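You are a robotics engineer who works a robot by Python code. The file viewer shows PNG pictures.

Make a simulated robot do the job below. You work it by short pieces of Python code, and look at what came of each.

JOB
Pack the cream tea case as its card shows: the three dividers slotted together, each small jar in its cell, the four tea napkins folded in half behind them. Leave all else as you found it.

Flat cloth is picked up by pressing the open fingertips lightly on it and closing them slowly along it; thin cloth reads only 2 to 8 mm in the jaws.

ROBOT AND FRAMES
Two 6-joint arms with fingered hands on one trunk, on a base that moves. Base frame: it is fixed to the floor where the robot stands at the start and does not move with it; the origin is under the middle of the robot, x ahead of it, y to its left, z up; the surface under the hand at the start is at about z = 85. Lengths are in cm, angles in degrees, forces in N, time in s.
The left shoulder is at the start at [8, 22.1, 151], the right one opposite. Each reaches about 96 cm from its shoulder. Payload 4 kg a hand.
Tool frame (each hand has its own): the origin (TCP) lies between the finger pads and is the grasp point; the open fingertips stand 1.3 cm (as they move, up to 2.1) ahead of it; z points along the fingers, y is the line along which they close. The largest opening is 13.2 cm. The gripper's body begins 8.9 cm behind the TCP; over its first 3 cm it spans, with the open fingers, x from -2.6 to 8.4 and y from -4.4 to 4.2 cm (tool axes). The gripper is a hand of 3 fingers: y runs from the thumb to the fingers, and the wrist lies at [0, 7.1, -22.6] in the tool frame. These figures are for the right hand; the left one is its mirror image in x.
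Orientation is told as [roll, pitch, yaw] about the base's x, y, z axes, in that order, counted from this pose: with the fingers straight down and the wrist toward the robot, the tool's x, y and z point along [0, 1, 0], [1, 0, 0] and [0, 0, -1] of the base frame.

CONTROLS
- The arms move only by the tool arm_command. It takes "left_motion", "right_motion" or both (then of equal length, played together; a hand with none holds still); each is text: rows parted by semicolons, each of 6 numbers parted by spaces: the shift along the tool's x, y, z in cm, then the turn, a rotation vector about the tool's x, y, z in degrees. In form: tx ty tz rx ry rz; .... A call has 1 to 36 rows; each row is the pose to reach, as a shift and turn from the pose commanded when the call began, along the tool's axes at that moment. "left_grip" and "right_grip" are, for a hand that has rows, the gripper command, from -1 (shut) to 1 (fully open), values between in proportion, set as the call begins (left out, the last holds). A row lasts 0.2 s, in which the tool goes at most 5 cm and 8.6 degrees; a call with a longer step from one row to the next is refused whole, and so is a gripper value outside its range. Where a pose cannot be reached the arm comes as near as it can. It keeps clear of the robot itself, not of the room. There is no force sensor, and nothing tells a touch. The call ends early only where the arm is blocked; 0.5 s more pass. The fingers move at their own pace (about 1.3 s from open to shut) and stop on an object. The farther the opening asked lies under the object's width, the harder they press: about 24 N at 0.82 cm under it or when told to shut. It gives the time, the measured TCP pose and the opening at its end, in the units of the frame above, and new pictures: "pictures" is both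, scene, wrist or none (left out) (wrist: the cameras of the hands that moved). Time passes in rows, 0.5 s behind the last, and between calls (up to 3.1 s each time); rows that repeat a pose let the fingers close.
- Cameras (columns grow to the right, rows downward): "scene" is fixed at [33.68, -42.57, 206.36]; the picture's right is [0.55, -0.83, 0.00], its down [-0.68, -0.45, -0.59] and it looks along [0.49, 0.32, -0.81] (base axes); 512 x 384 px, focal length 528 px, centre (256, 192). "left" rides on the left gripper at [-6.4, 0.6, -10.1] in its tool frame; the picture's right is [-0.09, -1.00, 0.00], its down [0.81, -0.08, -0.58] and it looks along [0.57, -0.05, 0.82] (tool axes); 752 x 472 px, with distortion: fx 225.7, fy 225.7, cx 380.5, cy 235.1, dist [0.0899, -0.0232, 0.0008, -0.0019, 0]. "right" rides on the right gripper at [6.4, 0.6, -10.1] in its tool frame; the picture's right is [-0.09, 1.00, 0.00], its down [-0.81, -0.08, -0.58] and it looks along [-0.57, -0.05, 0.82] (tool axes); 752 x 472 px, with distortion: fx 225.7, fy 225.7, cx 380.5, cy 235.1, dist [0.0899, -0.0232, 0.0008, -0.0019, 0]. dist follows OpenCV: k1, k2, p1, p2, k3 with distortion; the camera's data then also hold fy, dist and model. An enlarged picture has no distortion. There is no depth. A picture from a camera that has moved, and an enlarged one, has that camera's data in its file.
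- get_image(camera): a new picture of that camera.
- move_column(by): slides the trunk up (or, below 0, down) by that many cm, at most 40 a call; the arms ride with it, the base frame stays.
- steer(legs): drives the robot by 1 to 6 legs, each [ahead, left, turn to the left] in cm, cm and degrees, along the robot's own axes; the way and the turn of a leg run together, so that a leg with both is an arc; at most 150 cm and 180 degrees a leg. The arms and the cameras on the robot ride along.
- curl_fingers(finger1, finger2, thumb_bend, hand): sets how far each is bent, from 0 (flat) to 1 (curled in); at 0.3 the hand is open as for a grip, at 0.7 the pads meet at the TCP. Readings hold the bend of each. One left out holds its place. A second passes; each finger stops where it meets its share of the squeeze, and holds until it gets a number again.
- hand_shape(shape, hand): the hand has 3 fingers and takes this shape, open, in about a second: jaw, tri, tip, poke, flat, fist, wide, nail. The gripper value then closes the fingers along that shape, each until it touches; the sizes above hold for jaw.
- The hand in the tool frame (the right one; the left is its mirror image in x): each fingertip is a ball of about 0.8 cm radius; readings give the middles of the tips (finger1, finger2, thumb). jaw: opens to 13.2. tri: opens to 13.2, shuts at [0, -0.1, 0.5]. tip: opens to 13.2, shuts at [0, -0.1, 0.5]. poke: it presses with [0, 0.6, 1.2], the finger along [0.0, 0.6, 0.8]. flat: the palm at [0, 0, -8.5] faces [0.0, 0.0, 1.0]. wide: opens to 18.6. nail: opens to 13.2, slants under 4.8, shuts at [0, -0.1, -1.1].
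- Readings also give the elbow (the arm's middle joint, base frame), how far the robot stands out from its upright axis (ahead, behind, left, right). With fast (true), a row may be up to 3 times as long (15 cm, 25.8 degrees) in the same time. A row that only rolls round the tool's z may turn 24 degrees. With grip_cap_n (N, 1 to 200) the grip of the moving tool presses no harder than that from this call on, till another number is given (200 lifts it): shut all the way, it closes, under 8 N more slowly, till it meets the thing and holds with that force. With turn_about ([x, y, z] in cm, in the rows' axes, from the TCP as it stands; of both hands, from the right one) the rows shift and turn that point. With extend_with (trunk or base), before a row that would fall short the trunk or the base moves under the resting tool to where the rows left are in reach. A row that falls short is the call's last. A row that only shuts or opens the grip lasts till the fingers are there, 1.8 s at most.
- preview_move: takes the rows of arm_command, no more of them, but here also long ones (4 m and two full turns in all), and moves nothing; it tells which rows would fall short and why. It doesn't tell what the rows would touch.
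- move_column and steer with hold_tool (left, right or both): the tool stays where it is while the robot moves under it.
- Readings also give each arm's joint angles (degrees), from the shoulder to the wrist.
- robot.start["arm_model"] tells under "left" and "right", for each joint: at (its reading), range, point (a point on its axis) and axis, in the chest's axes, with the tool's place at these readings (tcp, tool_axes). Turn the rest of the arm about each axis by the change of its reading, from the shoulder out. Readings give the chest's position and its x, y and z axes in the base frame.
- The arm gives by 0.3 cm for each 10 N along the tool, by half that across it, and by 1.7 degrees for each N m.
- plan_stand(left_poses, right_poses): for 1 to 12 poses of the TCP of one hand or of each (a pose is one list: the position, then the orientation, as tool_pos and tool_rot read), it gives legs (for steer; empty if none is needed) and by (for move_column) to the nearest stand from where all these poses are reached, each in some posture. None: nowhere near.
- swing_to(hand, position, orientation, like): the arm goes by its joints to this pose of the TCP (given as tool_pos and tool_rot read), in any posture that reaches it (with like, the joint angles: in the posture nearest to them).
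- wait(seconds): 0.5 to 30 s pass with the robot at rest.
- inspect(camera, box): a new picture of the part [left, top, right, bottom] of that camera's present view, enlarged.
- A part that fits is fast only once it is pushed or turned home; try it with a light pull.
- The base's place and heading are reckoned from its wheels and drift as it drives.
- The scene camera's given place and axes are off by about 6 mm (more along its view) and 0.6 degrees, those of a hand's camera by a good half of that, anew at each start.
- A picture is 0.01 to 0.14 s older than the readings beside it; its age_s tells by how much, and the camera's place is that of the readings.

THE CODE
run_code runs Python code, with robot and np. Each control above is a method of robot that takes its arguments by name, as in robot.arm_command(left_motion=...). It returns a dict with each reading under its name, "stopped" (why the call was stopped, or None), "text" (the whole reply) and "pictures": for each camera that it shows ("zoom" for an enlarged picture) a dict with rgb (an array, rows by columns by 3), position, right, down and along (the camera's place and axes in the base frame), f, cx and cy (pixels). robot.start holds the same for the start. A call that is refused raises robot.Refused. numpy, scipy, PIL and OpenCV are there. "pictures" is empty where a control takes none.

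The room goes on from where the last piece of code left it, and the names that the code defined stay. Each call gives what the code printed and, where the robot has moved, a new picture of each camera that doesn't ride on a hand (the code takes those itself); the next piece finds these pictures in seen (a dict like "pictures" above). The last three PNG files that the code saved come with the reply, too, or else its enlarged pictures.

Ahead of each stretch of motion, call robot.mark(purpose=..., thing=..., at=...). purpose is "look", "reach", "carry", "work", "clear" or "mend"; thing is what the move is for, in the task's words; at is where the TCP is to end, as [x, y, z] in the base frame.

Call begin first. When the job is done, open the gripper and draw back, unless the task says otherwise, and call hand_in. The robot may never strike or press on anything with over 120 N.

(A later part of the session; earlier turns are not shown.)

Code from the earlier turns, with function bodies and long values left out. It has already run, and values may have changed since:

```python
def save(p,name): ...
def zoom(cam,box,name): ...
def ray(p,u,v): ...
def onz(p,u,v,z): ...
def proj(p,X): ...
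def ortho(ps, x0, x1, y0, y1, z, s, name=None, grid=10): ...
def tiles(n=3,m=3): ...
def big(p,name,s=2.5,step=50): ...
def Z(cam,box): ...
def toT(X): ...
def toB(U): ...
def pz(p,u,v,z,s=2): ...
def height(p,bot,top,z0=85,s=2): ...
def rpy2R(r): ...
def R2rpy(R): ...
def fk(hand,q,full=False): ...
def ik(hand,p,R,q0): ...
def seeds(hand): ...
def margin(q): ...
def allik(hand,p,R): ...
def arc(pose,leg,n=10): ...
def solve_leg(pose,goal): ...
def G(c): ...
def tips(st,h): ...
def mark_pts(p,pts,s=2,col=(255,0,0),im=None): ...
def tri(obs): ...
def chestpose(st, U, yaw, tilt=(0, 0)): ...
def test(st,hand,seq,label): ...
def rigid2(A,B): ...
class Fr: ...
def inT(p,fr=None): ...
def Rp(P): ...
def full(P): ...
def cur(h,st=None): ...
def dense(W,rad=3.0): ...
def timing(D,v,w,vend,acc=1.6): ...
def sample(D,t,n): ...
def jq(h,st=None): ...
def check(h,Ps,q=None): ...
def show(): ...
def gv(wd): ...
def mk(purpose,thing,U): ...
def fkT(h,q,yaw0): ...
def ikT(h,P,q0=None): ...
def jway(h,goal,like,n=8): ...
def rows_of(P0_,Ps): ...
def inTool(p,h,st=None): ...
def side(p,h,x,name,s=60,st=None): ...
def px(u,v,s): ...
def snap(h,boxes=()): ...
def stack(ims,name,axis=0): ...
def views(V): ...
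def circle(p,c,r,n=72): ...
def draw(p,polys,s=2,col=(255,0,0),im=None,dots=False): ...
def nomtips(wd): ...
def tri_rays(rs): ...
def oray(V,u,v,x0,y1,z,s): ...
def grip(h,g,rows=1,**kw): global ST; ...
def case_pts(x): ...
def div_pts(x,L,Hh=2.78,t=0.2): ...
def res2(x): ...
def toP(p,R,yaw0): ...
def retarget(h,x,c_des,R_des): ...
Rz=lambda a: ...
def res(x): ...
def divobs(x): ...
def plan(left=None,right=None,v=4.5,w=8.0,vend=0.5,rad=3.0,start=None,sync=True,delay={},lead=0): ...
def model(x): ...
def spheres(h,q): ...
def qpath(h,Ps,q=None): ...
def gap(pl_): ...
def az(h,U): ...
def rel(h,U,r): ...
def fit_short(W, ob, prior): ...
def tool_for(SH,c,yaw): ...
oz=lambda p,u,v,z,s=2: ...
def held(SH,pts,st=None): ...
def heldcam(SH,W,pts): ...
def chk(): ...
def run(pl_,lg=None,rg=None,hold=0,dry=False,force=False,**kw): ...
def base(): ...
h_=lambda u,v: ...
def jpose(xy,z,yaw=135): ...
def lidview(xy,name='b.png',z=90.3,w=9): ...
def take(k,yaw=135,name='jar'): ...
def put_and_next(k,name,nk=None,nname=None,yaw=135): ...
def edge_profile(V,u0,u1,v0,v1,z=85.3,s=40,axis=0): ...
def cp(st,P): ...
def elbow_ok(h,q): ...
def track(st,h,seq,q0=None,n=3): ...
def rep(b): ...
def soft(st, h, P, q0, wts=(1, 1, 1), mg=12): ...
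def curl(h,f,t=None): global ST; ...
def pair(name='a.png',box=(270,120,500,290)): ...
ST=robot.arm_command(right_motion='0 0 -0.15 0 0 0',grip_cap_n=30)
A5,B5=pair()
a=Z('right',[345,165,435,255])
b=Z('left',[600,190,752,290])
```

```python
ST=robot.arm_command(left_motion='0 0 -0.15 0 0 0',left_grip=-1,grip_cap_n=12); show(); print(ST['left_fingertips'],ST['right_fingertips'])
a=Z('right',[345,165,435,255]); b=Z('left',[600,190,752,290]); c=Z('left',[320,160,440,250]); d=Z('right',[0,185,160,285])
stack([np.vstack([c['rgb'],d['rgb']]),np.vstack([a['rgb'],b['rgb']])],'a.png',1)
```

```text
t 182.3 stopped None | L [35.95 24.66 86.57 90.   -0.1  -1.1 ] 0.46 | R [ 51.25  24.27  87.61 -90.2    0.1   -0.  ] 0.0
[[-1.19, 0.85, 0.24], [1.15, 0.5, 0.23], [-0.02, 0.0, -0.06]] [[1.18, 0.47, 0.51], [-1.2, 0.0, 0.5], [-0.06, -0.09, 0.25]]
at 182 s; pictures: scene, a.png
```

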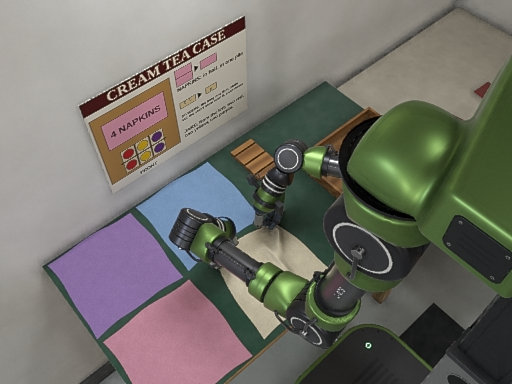

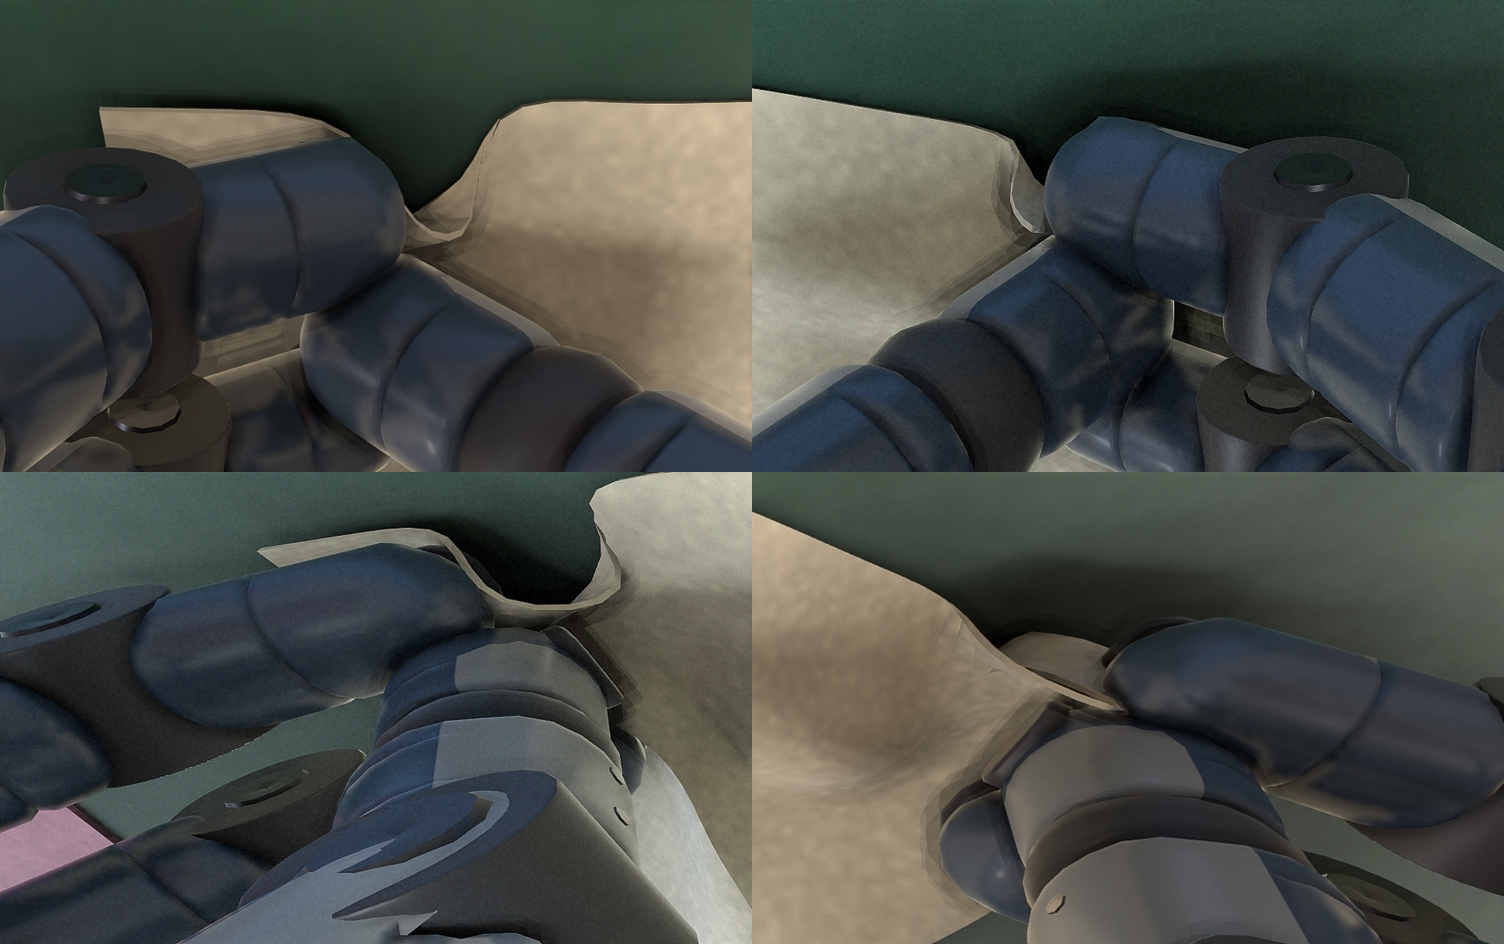

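```python
mk('carry','cream napkin',[79.5,29,88])
run(plan(left=[[36.0,24.0,92,90,4,0]],right=[[51.2,23.7,92,-90,4,0]],v=1.5))
print(ST['left_fingertips'],ST['right_fingertips'])
A7,B7=pair()
```

```text
t 183.9 stopped None | L [36.06 23.99 92.05 89.9   3.9   0.09] 0.0 | R [ 51.15  23.69  91.97 -90.1    3.8   -0.11] 0.0
[[-1.23, 0.41, 0.49], [1.28, 0.21, 0.48], [0.02, -0.22, 0.18]] [[1.2, 0.45, 0.41], [-1.19, 0.22, 0.54], [0.04, -0.32, 0.3]]
at 185 s; pictures: scene, a.png
```

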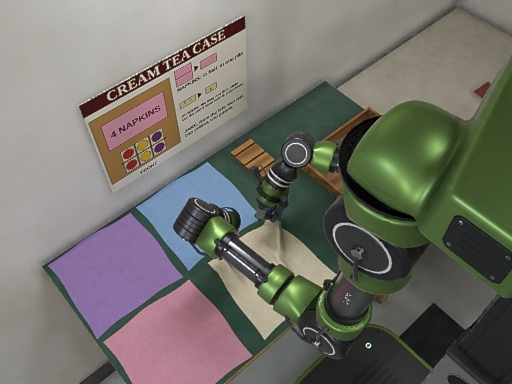

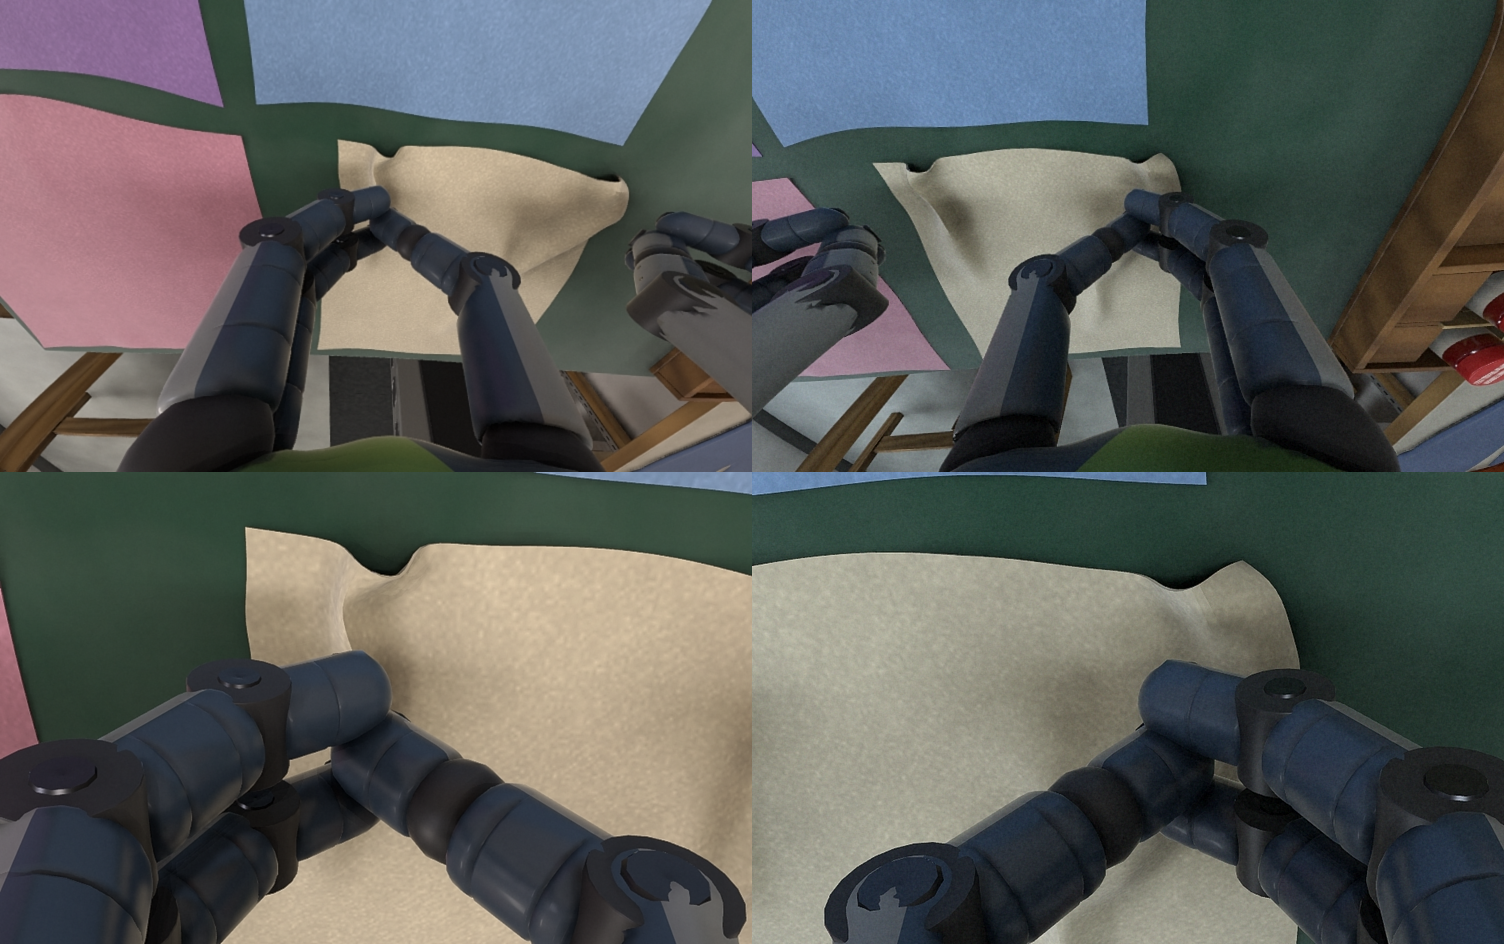

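```python
zs_=Z('scene',[195,205,345,345]); save(zs_,'a.png')
A=snap('left',[[280,130,640,370]]); B=snap('right',[[110,130,470,370]])
stack([ortho(views(V),25,61,-2,30,85.15,24,grid=2) for V in (A,B)],'b.png',1)
print('base now'); base()
def tr(st,h,seq,q):
    out=[];m=99;eb=99;worst=0; q,e=ik(h,*cp(st,seq[0]),np.array(q,float)); worst=e; out.append(q)
    for a,b in zip(seq[:-1],seq[1:]):
        for t in (.33,.66,1):
            q,e=ik(h,*cp(st,full(a)*(1-t)+full(b)*t),q); m=min(m,margin(q)); eb=min(eb,elbow_ok(h,q)); worst=max(worst,e)
        out.append(q)
    return 'err %.1f margin %.0f elbow %.0f '%(worst,m,eb)+' '.join(str(np.round(o).astype(int)) for o in (out[0],out[-1]))
for st,yr,qr in [((74,-26,147),165,[0,10,90,-10,-60,-160]),((58,-24,147),-180,[20,10,90,20,-60,150]),((62,-24,147),-180,[20,10,90,20,-60,150])]:
    for h,u,y,q in [('left',77.9,-180,[-30,20,80,-25,-60,-140]),('right',96.9,yr,qr)]:
        print(st,h,tr(st,h,[[u,25,101,y,0],[u,40,100,y,0],[u,33,96,y,10],[u,21,87.5,y,12]],q))
for nm,uc,vc in [('cream',43,13.7),('blue',40.3,41),('purple',13.4,41)]:
  for st,yr,qr in [((uc,-24,147),180,[-10,10,90,-10,-60,-160]),((uc-21,-24,147),-180,[10,10,90,20,-60,150])]:
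    for h,u,y,q in [('left',uc-9.5,-180,[-30,20,80,-25,-60,-140]),('right',uc+9.5,yr,qr)]:
        print(nm,st,h,tr(st,h,[[u,vc,86.4,y,0],[u,vc,101,y,0]],q))
```

```text
base now
base [ 57.34 -23.61   0.  ] 90.5 chest z 152.7
(74, -26, 147) left err 0.0 margin 20 elbow 18 [ -36   12  105  -22  -84 -148] [ -44   -1   95  -40  -59 -125]
(74, -26, 147) right err 0.0 margin 7 elbow 12 [  -2    0  120  -11  -82 -166] [  -2  -17  110  -16  -44 -155]
(58, -24, 147) left err 0.0 margin 36 elbow 21 [ -52   26   84  -30  -84 -132] [ -60   17   72  -48  -66 -109]
(58, -24, 147) right err 0.0 margin 11 elbow 12 [ 27   3 117  17 -83 157] [ 34 -13 106  34 -53 135]
(62, -24, 147) left err 0.0 margin 33 elbow 20 [ -49   22   91  -29  -85 -136] [ -57   11   80  -46  -66 -113]
(62, -24, 147) right err 0.0 margin 6 elbow 10 [ 21   0 120  13 -82 162] [ 27 -16 109  29 -49 142]
cream (43, -24, 147) left err 0.0 margin 12 elbow 15 [ -30  -20  113  -22  -60 -145] [ -30  -15  135  -19  -84 -154]
cream (43, -24, 147) right err 0.0 margin 12 elbow 16 [ -30  -20  113  -22  -60 -145] [ -30  -15  135  -19  -84 -154]
cream (22, -24, 147) left err 0.0 margin 21 elbow 18 [ -57    3   92  -34  -74 -119] [ -57    7  112  -32  -94 -133]
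cream (22, -24, 147) right err 0.0 margin 10 elbow 7 [ 21 -23 115  16 -56 154] [ 21 -18 137  13 -81 162]
blue (40.3, -24, 147) left err 0.0 margin 6 elbow 30 [ -14   20   68  -12  -51 -161] [ -14   22   90   -9  -74 -166]
blue (40.3, -24, 147) right err 0.0 margin 6 elbow 30 [ -14   20   69  -12  -51 -161] [ -14   22   90  -10  -74 -166]
blue (19.299999999999997, -24, 147) left err 0.0 margin 28 elbow 34 [ -34   41   34  -31  -45 -129] [ -34   37   67  -23  -70 -144]
blue (19.299999999999997, -24, 147) right err 0.0 margin 1 elbow 32 [ 10  19  71   8 -51 167] [ 10  21  92   6 -74 171]
purple (13.4, -24, 147) left err 0.0 margin 6 elbow 30 [ -14   20   68  -12  -51 -161] [ -14   22   90   -9  -74 -166]
purple (13.4, -24, 147) right err 0.0 margin 6 elbow 30 [ -14   20   69  -12  -51 -161] [ -14   22   90  -10  -74 -166]
purple (-7.6, -24, 147) left err 0.0 margin 28 elbow 34 [ -34   41   34  -31  -45 -129] [ -34   37   67  -23  -70 -144]
purple (-7.6, -24, 147) right err 0.0 margin 1 elbow 32 [ 10  19  71   8 -51 167] [ 10  21  92   6 -74 171]
at 187 s; pictures: a.png, b.png
```

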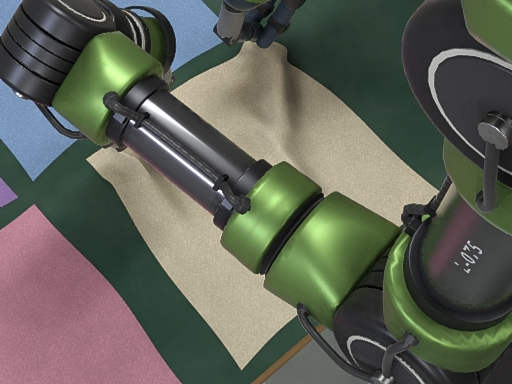

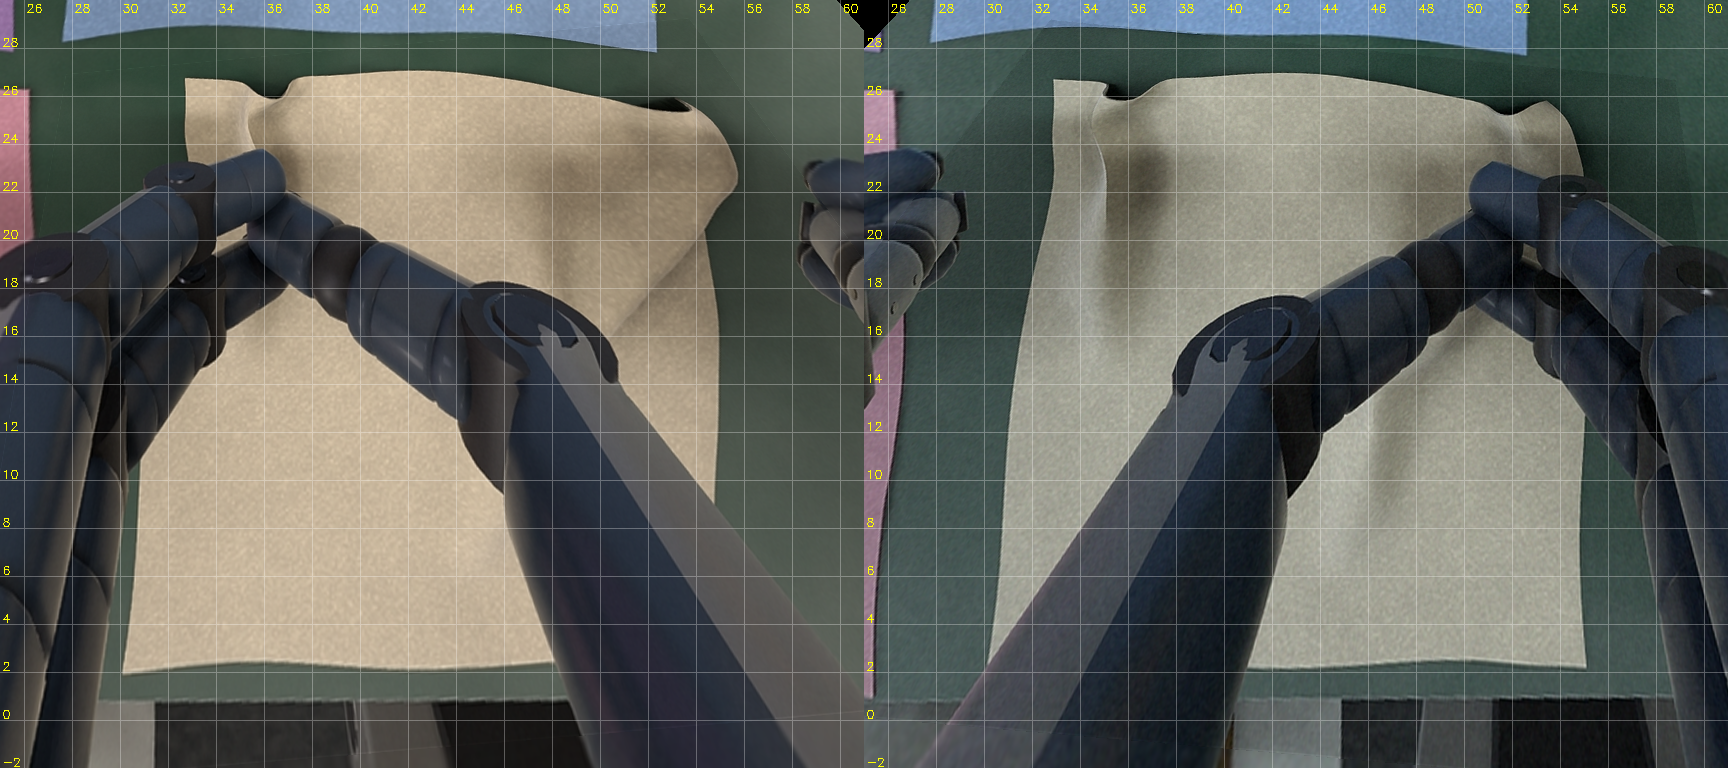

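```python
mk('mend','cream napkin (new grip on its middle line)',[33.5,14.3,86.5])
ST=robot.steer(legs=[[-1.3,14.3,-0.4]]); show(); base()
GL=[33.5,14.3,91,-180]; GR=[52.6,14.7,91,180]
print(ikT('left',GL),ikT('right',GR))
def jway(h,goal,like,n=10,lift=0):
    q1,e=ikT(h,goal,like); assert e<0.1,(e,q1); q0=jq(h); y=cur(h)[3]; W=[]
    for t in np.linspace(0,1,n+1)[1:-1]:
        P=fkT(h,q0+(q1-q0)*t,y); y=P[3]; P[2]+=lift*np.sin(np.pi*t); W.append(P)
    return W+[full(goal)]
Wl=jway('left',GL,[-30,-20,113,-22,-60,-145],lift=3); Wr=jway('right',GR,[-30,-20,113,-22,-60,-145],lift=3); print(np.array(Wl)); print(np.array(Wr))
p=plan(left=Wl,right=Wr); print(gap(p)); run(p,dry=True)
```

```text
t 189.8 stopped None | L [21.8  22.77 91.99 89.6   3.9   0.07] 0.0 | R [ 36.88  22.32  91.98 -90.6    3.7   -0.14] 0.0
base [ 42.45 -24.88   0.  ] 90.0 chest z 152.8
[array([ -28.88,  -16.52,  109.19,  -21.39,  -58.14, -145.52]), array([-28.85, -16.51, 109.19, 158.64,  58.14,  34.44])] [array([ -26.05,  -16.96,  109.56,  -19.74,  -57.16, -148.38]), array([-26.05, -16.96, 109.57, 160.26,  57.16,  31.62])]
[[  22.66   25.86   93.06   69.81   20.7     3.33]
 [  24.82   28.57   94.9    47.25   36.08    0.33]
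 [  28.2    29.92   96.97   21.21   47.34   -9.26]
 [  32.28   29.55   98.55   -8.32   51.04  -23.63]
 [  36.23   27.45   99.08  -40.3    45.18  -38.01]
 [  39.14   24.08   98.31  -72.73   31.63  -46.36]
 [  40.31   20.21   96.45 -103.54   15.86  -45.07]
 [  39.48   16.79   94.06 -131.59    3.53  -34.73]
 [  36.94   14.66   91.97 -156.85   -2.09  -18.52]
 [  33.5    14.3    91.   -180.      0.      0.  ]]
[[ 38.85  26.25  93.49 -70.81  24.05  -1.74]
 [ 39.39  29.44  96.1  -48.18  42.1    2.86]
 [ 38.66  30.86  99.01 -21.46  55.02  14.32]
 [ 37.23  30.29 101.17   9.74  58.8   30.96]
 [ 35.93  27.97 101.84  44.    51.18  47.05]
 [ 35.66  24.5  100.73  78.18  35.22  55.15]
 [ 37.16  20.72  98.19 109.25  18.1   51.87]
 [ 40.73  17.46  95.01 136.08   5.53  39.13]
 [ 46.13  15.35  92.29 159.23  -0.47  20.77]
 [ 52.6   14.7   91.   180.     0.     0.  ]]
[ 4.1  4.2  4.4  4.6  4.6  4.4  4.1  3.2  2.   1.   0.1 -0.8 -1.4 -2.  -2.3 -2.6 -2.8 -2.9 -3.5 -4.1 -4.7 -5.2 -5.6 -6.  -6.4 -6.7 -6.8 -6.8 -6.9
 -6.9 -6.8 -6.3 -5.6 -4.8 -4.  -2.8 -1.5 -0.1  1.2  2.8  4.5  6.   7.   7.7  8.1]
left 45 {'margin': np.float64(18.6), 'err': np.float64(0.0), 'jump': 6, 'q': array([ -29.,  -17.,  109.,  -21.,  -58., -146.])}
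right 45 {'margin': np.float64(23.6), 'err': np.float64(0.0), 'jump': 7, 'q': array([ -26.,  -17.,  110.,  -20.,  -57., -148.])}
every row is in reach
left fingertips at the last pose, as now bent (base frame): [[83.0, -10.4, 93.0], [84.9, -9.1, 93.8], [83.6, -9.3, 93.4]]
right fingertips at the last pose, as now bent (base frame): [[86.3, -10.1, 93.8], [85.4, -8.2, 95.0], [86.2, -9.1, 94.5]]
at 192 s; pictures: scene
```

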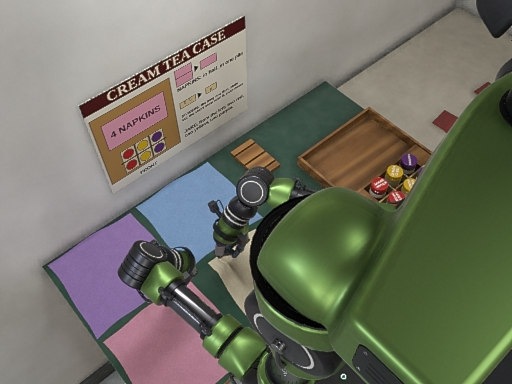

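```python
def widen(W,du):
    n=len(W); return [np.array(w)+[du*np.sin(np.pi*(i+1)/n),0,0,0,0,0] for i,w in enumerate(W)]
Wl2=widen(Wl,-8); Wr2=widen(Wr,13)
p=plan(left=Wl2,right=Wr2); g=gap(p); print(g); c=[check(h,p[h][1]) for h in p]; print(c)
if g.min()>3.5 and min(k['margin'] for k in c)>5:
    run(p,lg=gv(6.4),rg=gv(6.4))
    A8,B8=pair()
    stack([ortho(views(V),25,61,-2,30,85.15,24,grid=2) for V in (A8,B8)],'b.png',1)
```

```text
[ 4.6  5.9  7.8  9.8 11.5 12.9 14.2 14.8 15.  15.1 15.2 15.4 15.6 15.7 15.8 16.1 16.4 16.6 16.8 16.3 15.8 15.3 14.6 13.7 12.9 12.  11.3 10.7 10.1
  9.5  9.1  8.9  8.8  8.6  8.6  8.5  8.4  8.2  8.1  8.   8.1  8.1  8.1  8.1  8.1]
[{'margin': np.float64(18.1), 'err': np.float64(0.0), 'jump': 7, 'q': array([ -29.,  -17.,  109.,  -21.,  -58., -146.])}, {'margin': np.float64(23.6), 'err': np.float64(0.0), 'jump': 8, 'q': array([ -26.,  -17.,  110.,  -20.,  -57., -148.])}]
t 204.9 stopped None | L [  33.55   14.25   91.04 -180.      0.     -0.1 ] 6.33 | R [ 52.66  14.66  91.   180.1    0.2    0.1 ] 6.37
at 205 s; pictures: scene, a.png, b.png
```

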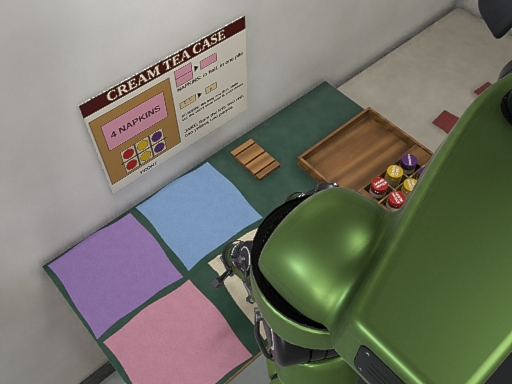

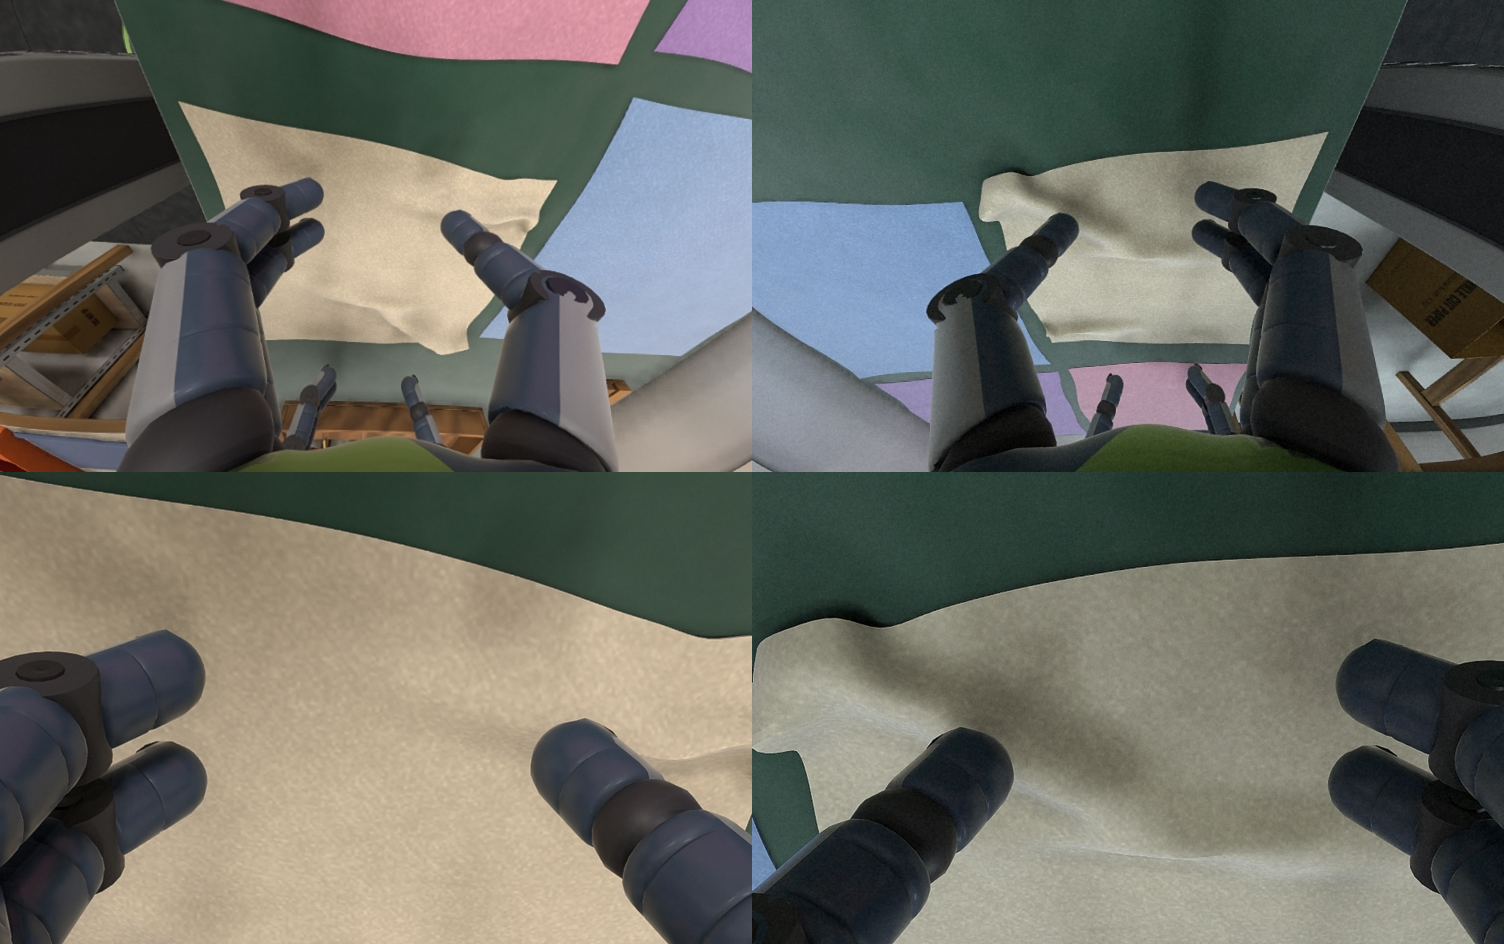

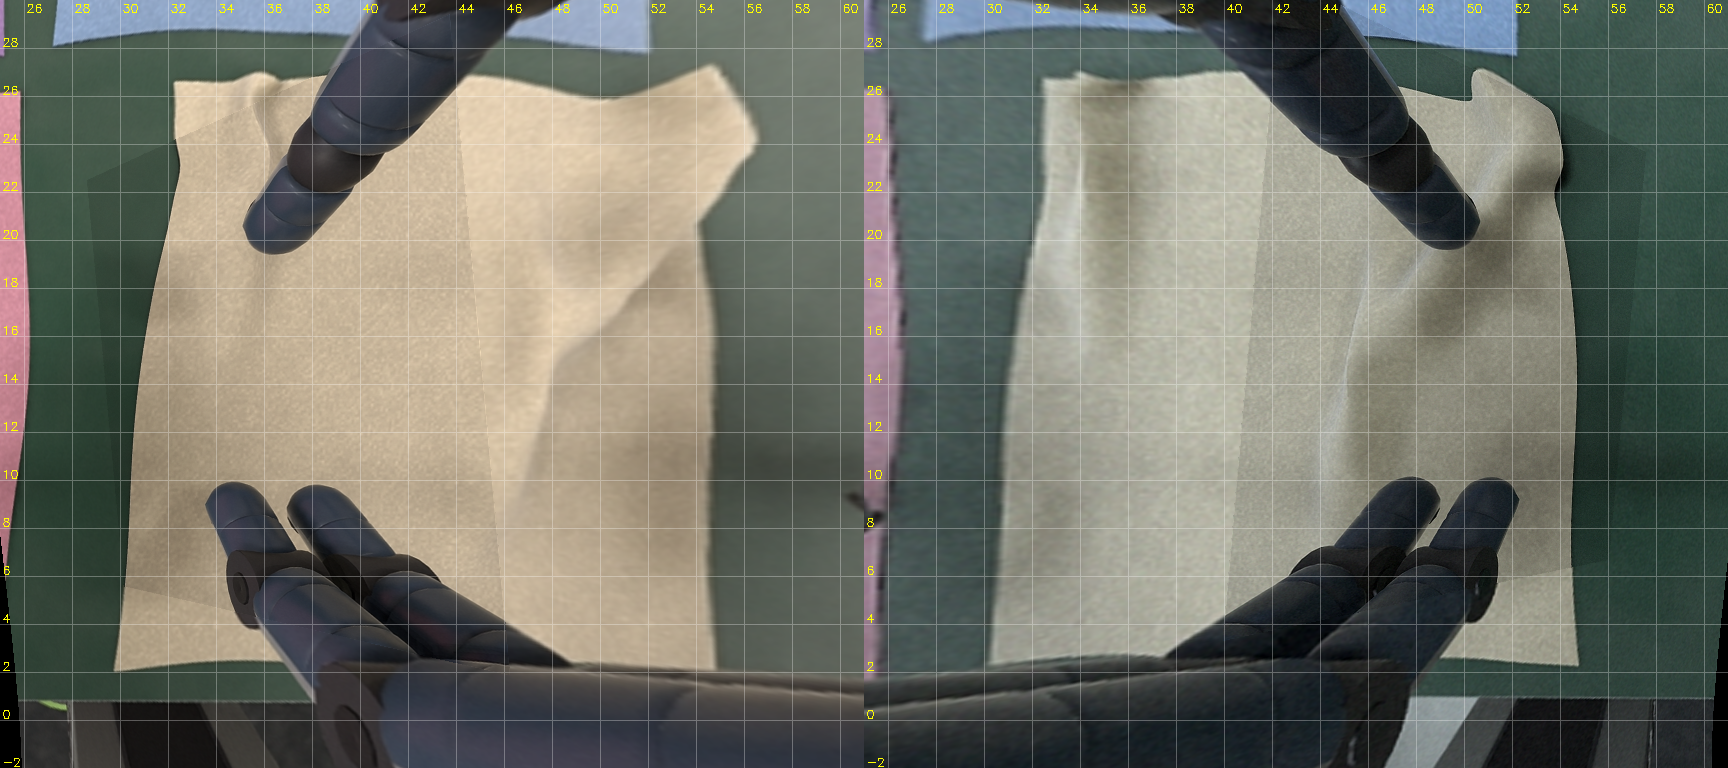

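```python
show()
mk('reach','cream napkin',[33.2,14.35,86.4])
run(plan(left=[[33.2,14.35,86.28,-180,-0.7,0]],right=[[52.2,14.55,86.28,180,-0.7,0]],v=1.8,vend=0.25))
print(ST['left_fingertips'],ST['right_fingertips'])
def both(g,rows=1,dz=0,**kw):
    global ST
    m=';'.join(['0 0 %g 0 0 0'%dz]*rows)
    ST=robot.arm_command(left_motion=m,right_motion=m,left_grip=float(g),right_grip=float(g),**kw); show(); print(ST['left_fingertips'],ST['right_fingertips'])
mk('work','cream napkin (pinch its middle line)',[33.2,14.35,86.4])
both(-1,grip_cap_n=24)
A9,B9=pair()
```

```text
t 204.9 stopped None | L [  33.55   14.25   91.04 -180.      0.     -0.1 ] 6.33 | R [ 52.66  14.66  91.   180.1    0.2    0.1 ] 6.37
t 206.6 stopped None | L [  33.17   14.44   86.47 -180.     -0.6     0.2 ] 6.35 | R [ 52.21  14.6   86.46 180.1   -0.7   -0.  ] 6.37
[[-1.16, 4.0, 0.49], [1.19, 3.98, 0.52], [-0.06, -3.95, 0.41]] [[1.2, 3.96, 0.49], [-1.21, 4.06, 0.48], [-0.05, -4.08, 0.43]]
t 207.5 stopped None | L [  33.19   14.55   86.5  -180.     -0.5    -0.  ] 5.45 | R [ 52.14  14.68  86.51 180.1   -0.4    0.1 ] 5.29
[[-1.2, 3.58, 0.64], [1.24, 3.36, 0.69], [0.03, -3.82, 0.37]] [[1.18, 3.25, 0.47], [-1.17, 3.29, 0.58], [0.06, -3.84, 0.37]]
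at 208 s; pictures: scene, a.png
```

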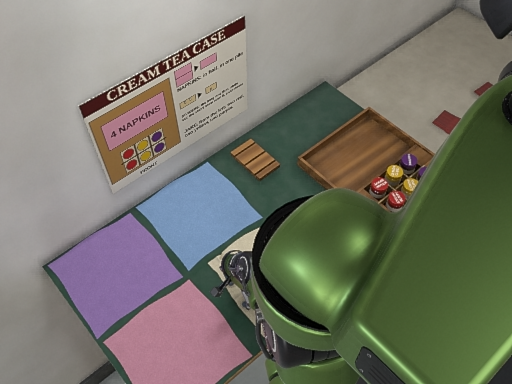

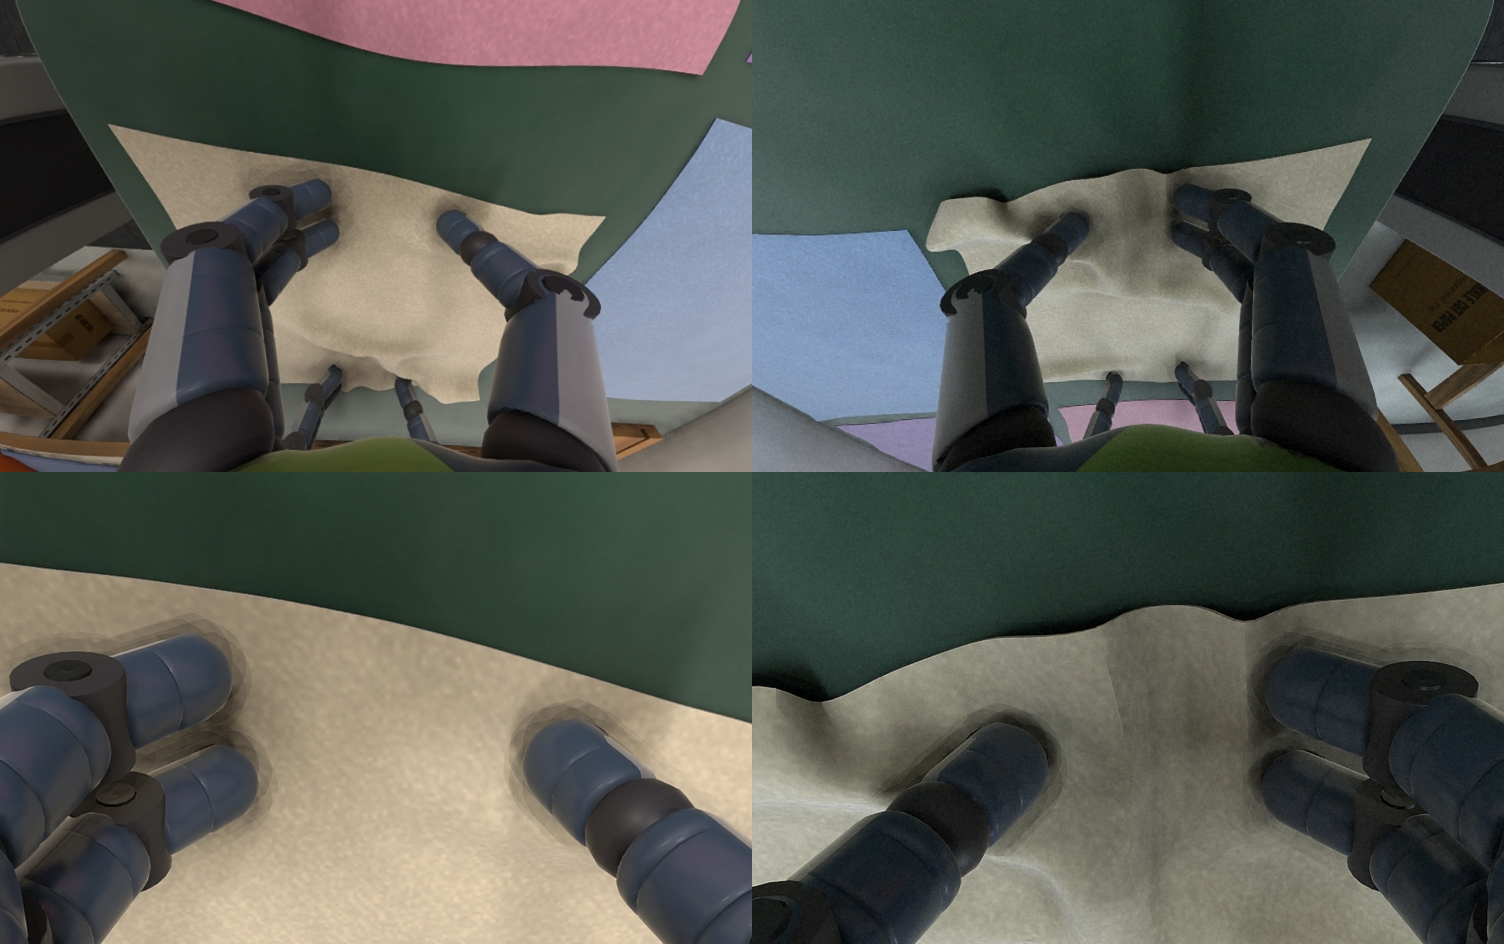

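```python
def wait(t):
    global ST
    ST=robot.wait(seconds=t); show(); print(ST['left_fingertips'],ST['right_fingertips'])
wait(1.5)
A10,B10=pair()
```

```text
t 211.6 stopped None | L [  33.18   14.39   86.51 -180.     -0.7    -0.  ] 0.39 | R [ 52.16  14.55  86.49 180.1   -0.7   -0.  ] 0.76
[[-1.14, -0.23, 0.18], [1.26, -0.23, 0.2], [0.03, -0.75, -0.01]] [[1.19, 0.07, 0.31], [-1.15, 0.05, 0.09], [-0.01, -1.02, -0.04]]
at 212 s; pictures: scene, a.png
```

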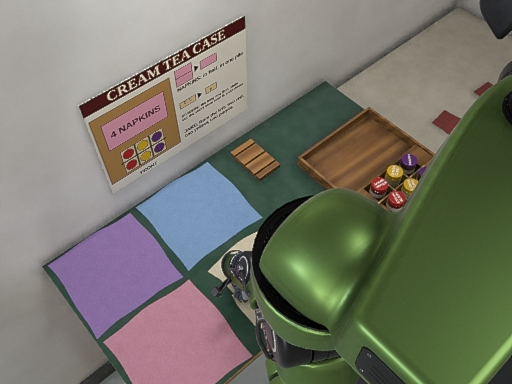

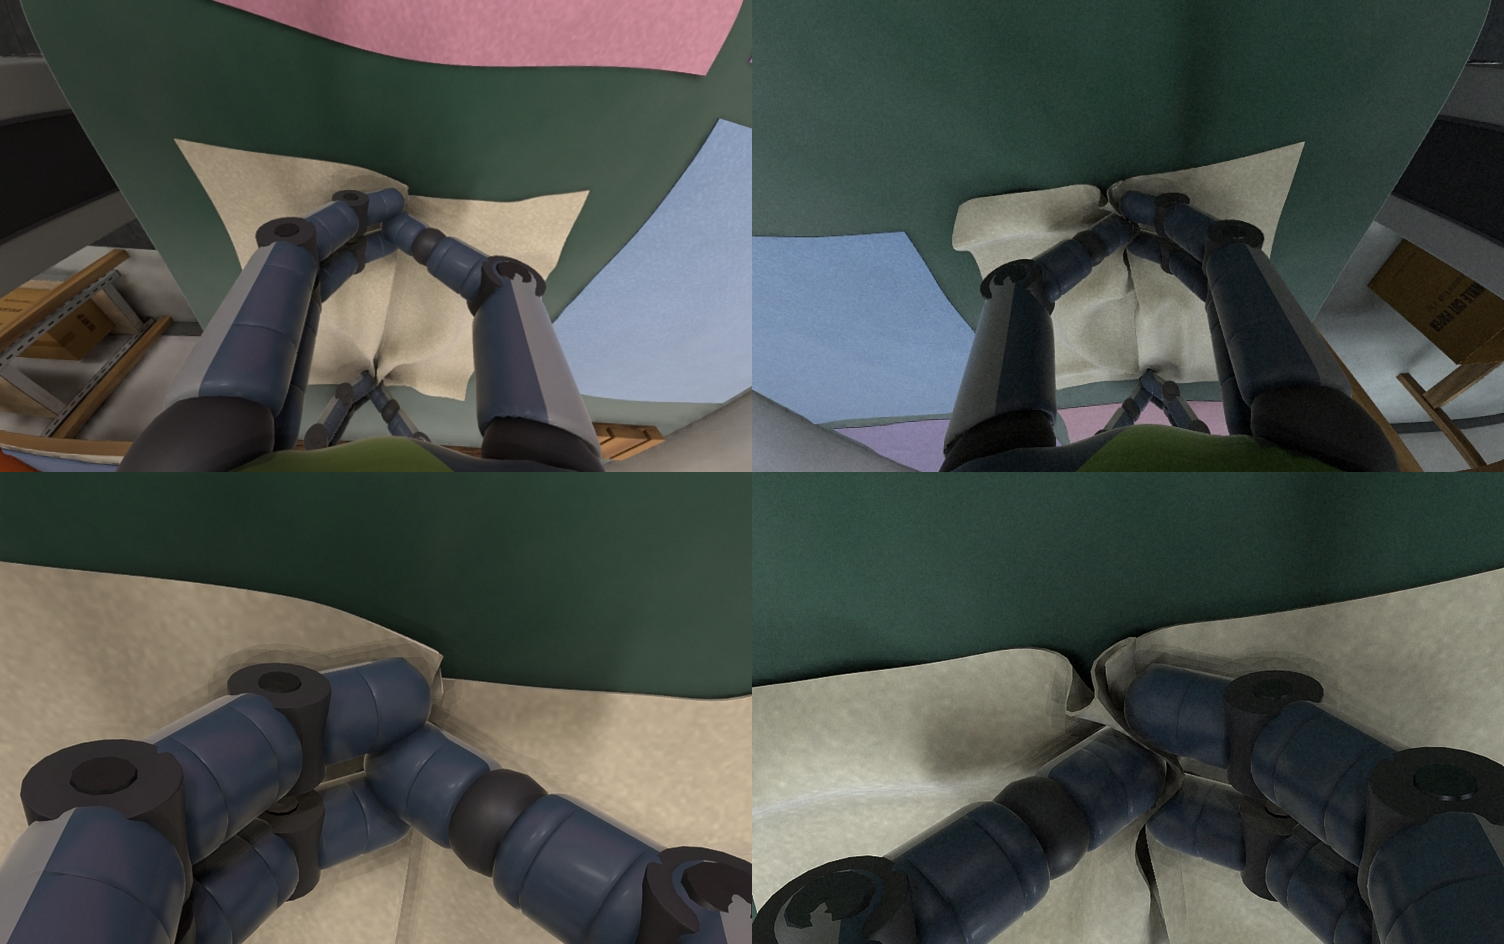

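```python
a=Z('right',[325,160,435,260]); b=Z('left',[320,335,440,415]); c=Z('left',[340,165,450,255]); d=Z('right',[330,330,450,410])
stack([np.vstack([c['rgb'],d['rgb']]),np.vstack([a['rgb'],b['rgb']])],'a.png',1)
A=snap('left',[[280,230,500,390]]); B=snap('right',[[270,230,490,390]])
stack([A['z'][0],B['z'][0]],'c.png',1)
stack([ortho(views(V),25,61,-2,30,85.15,24,grid=2) for V in (A10,B10)],'b.png',1)
```

```text
at 212 s; pictures: a.png, c.png, b.png
```

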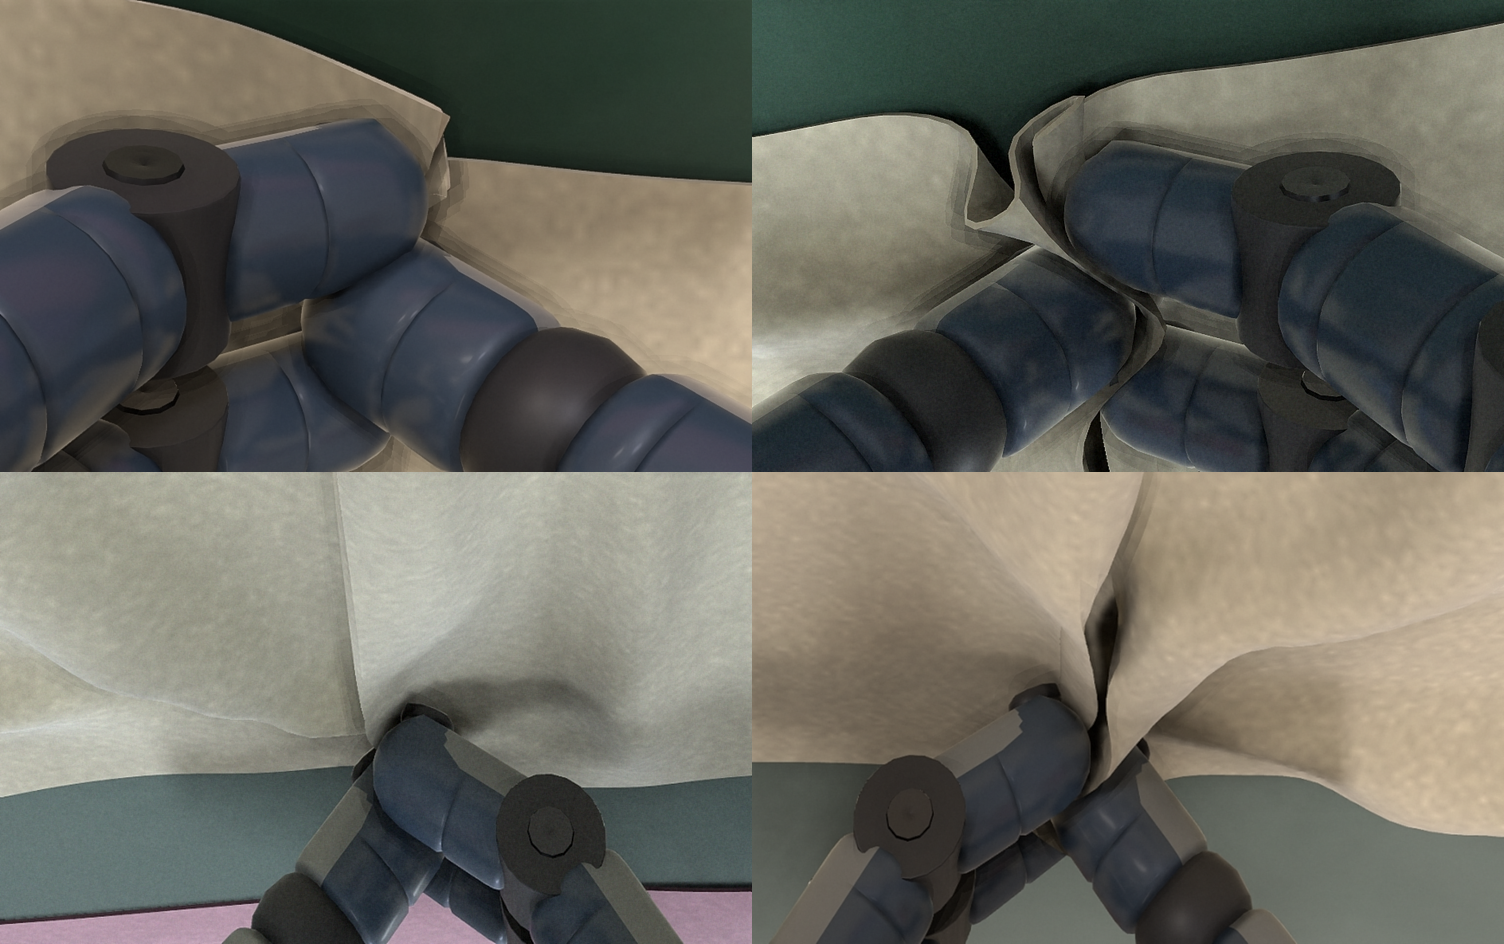

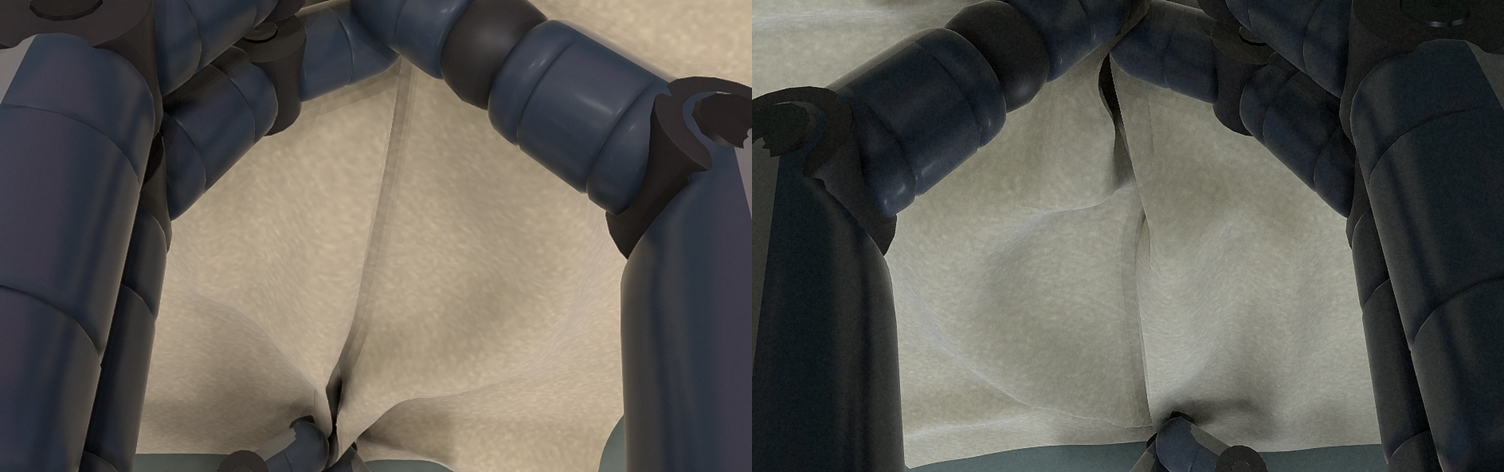

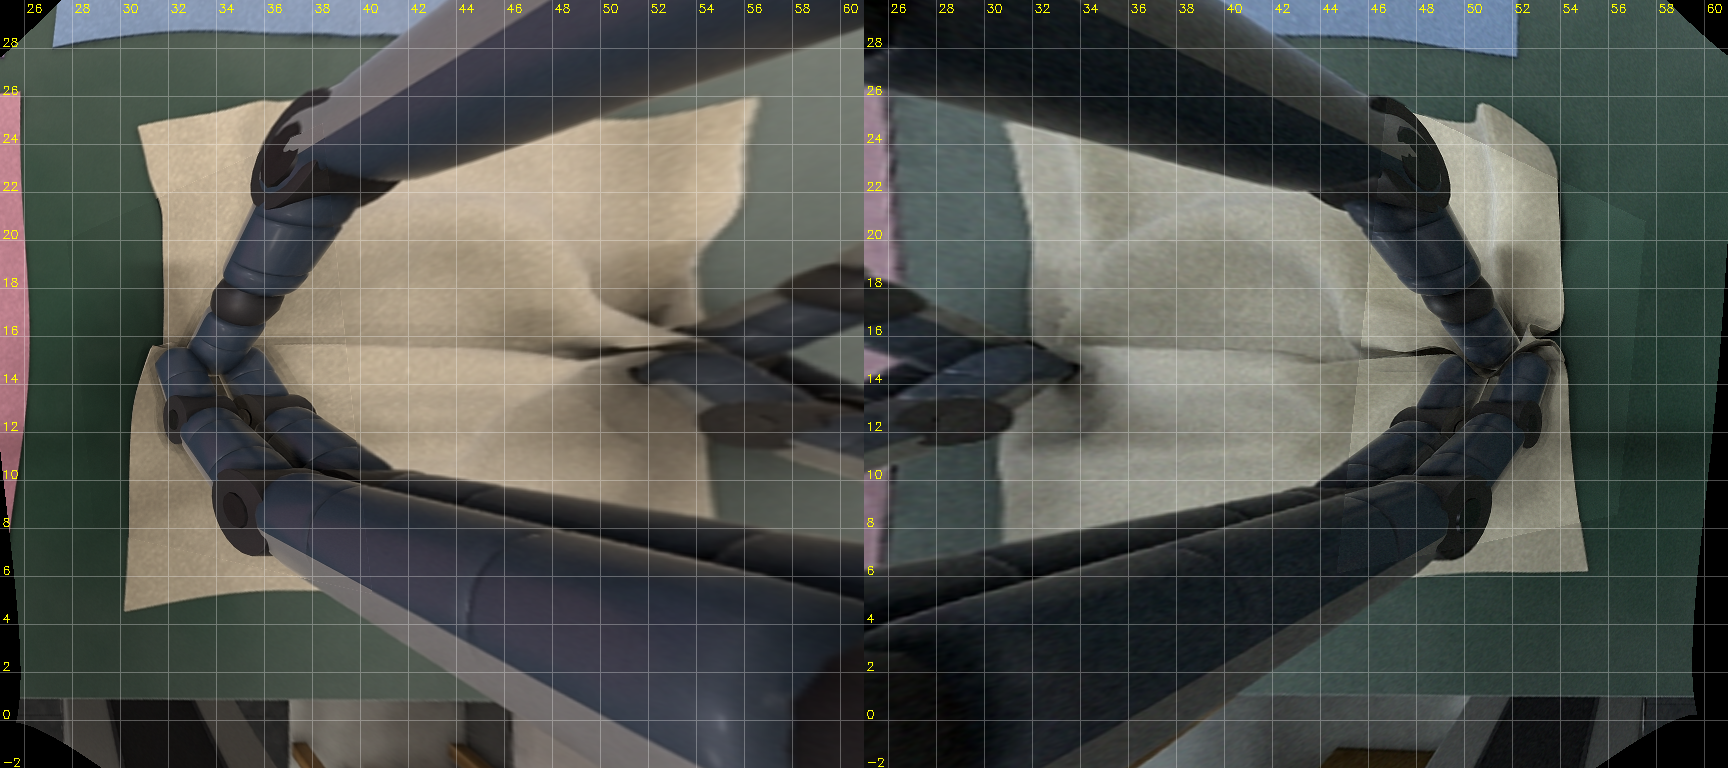

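```python
mk('mend','cream napkin (left pleat toppled)',[33.2,14.35,86.4])
ST=robot.arm_command(left_motion='0 0 0 0 0 0;0 0 0.1 0 0 0;0 0 0.1 0 0 0',left_grip=gv(6.4)); show(); print(ST['left_fingertips'])
A11,B11=pair()
stack([ortho(views(V),25,61,-2,30,85.15,24,grid=2) for V in (A11,B11)],'b.png',1)
```

```text
t 214.0 stopped None | L [  33.15   14.36   86.36 -180.     -0.7    -0.  ] 2.88 | R [ 52.16  14.56  86.49 180.1   -0.7   -0.  ] 0.74
[[-1.26, 2.22, 0.4], [1.21, 2.15, 0.41], [-0.03, -1.78, 0.1]]
at 214 s; pictures: scene, a.png, b.png
```

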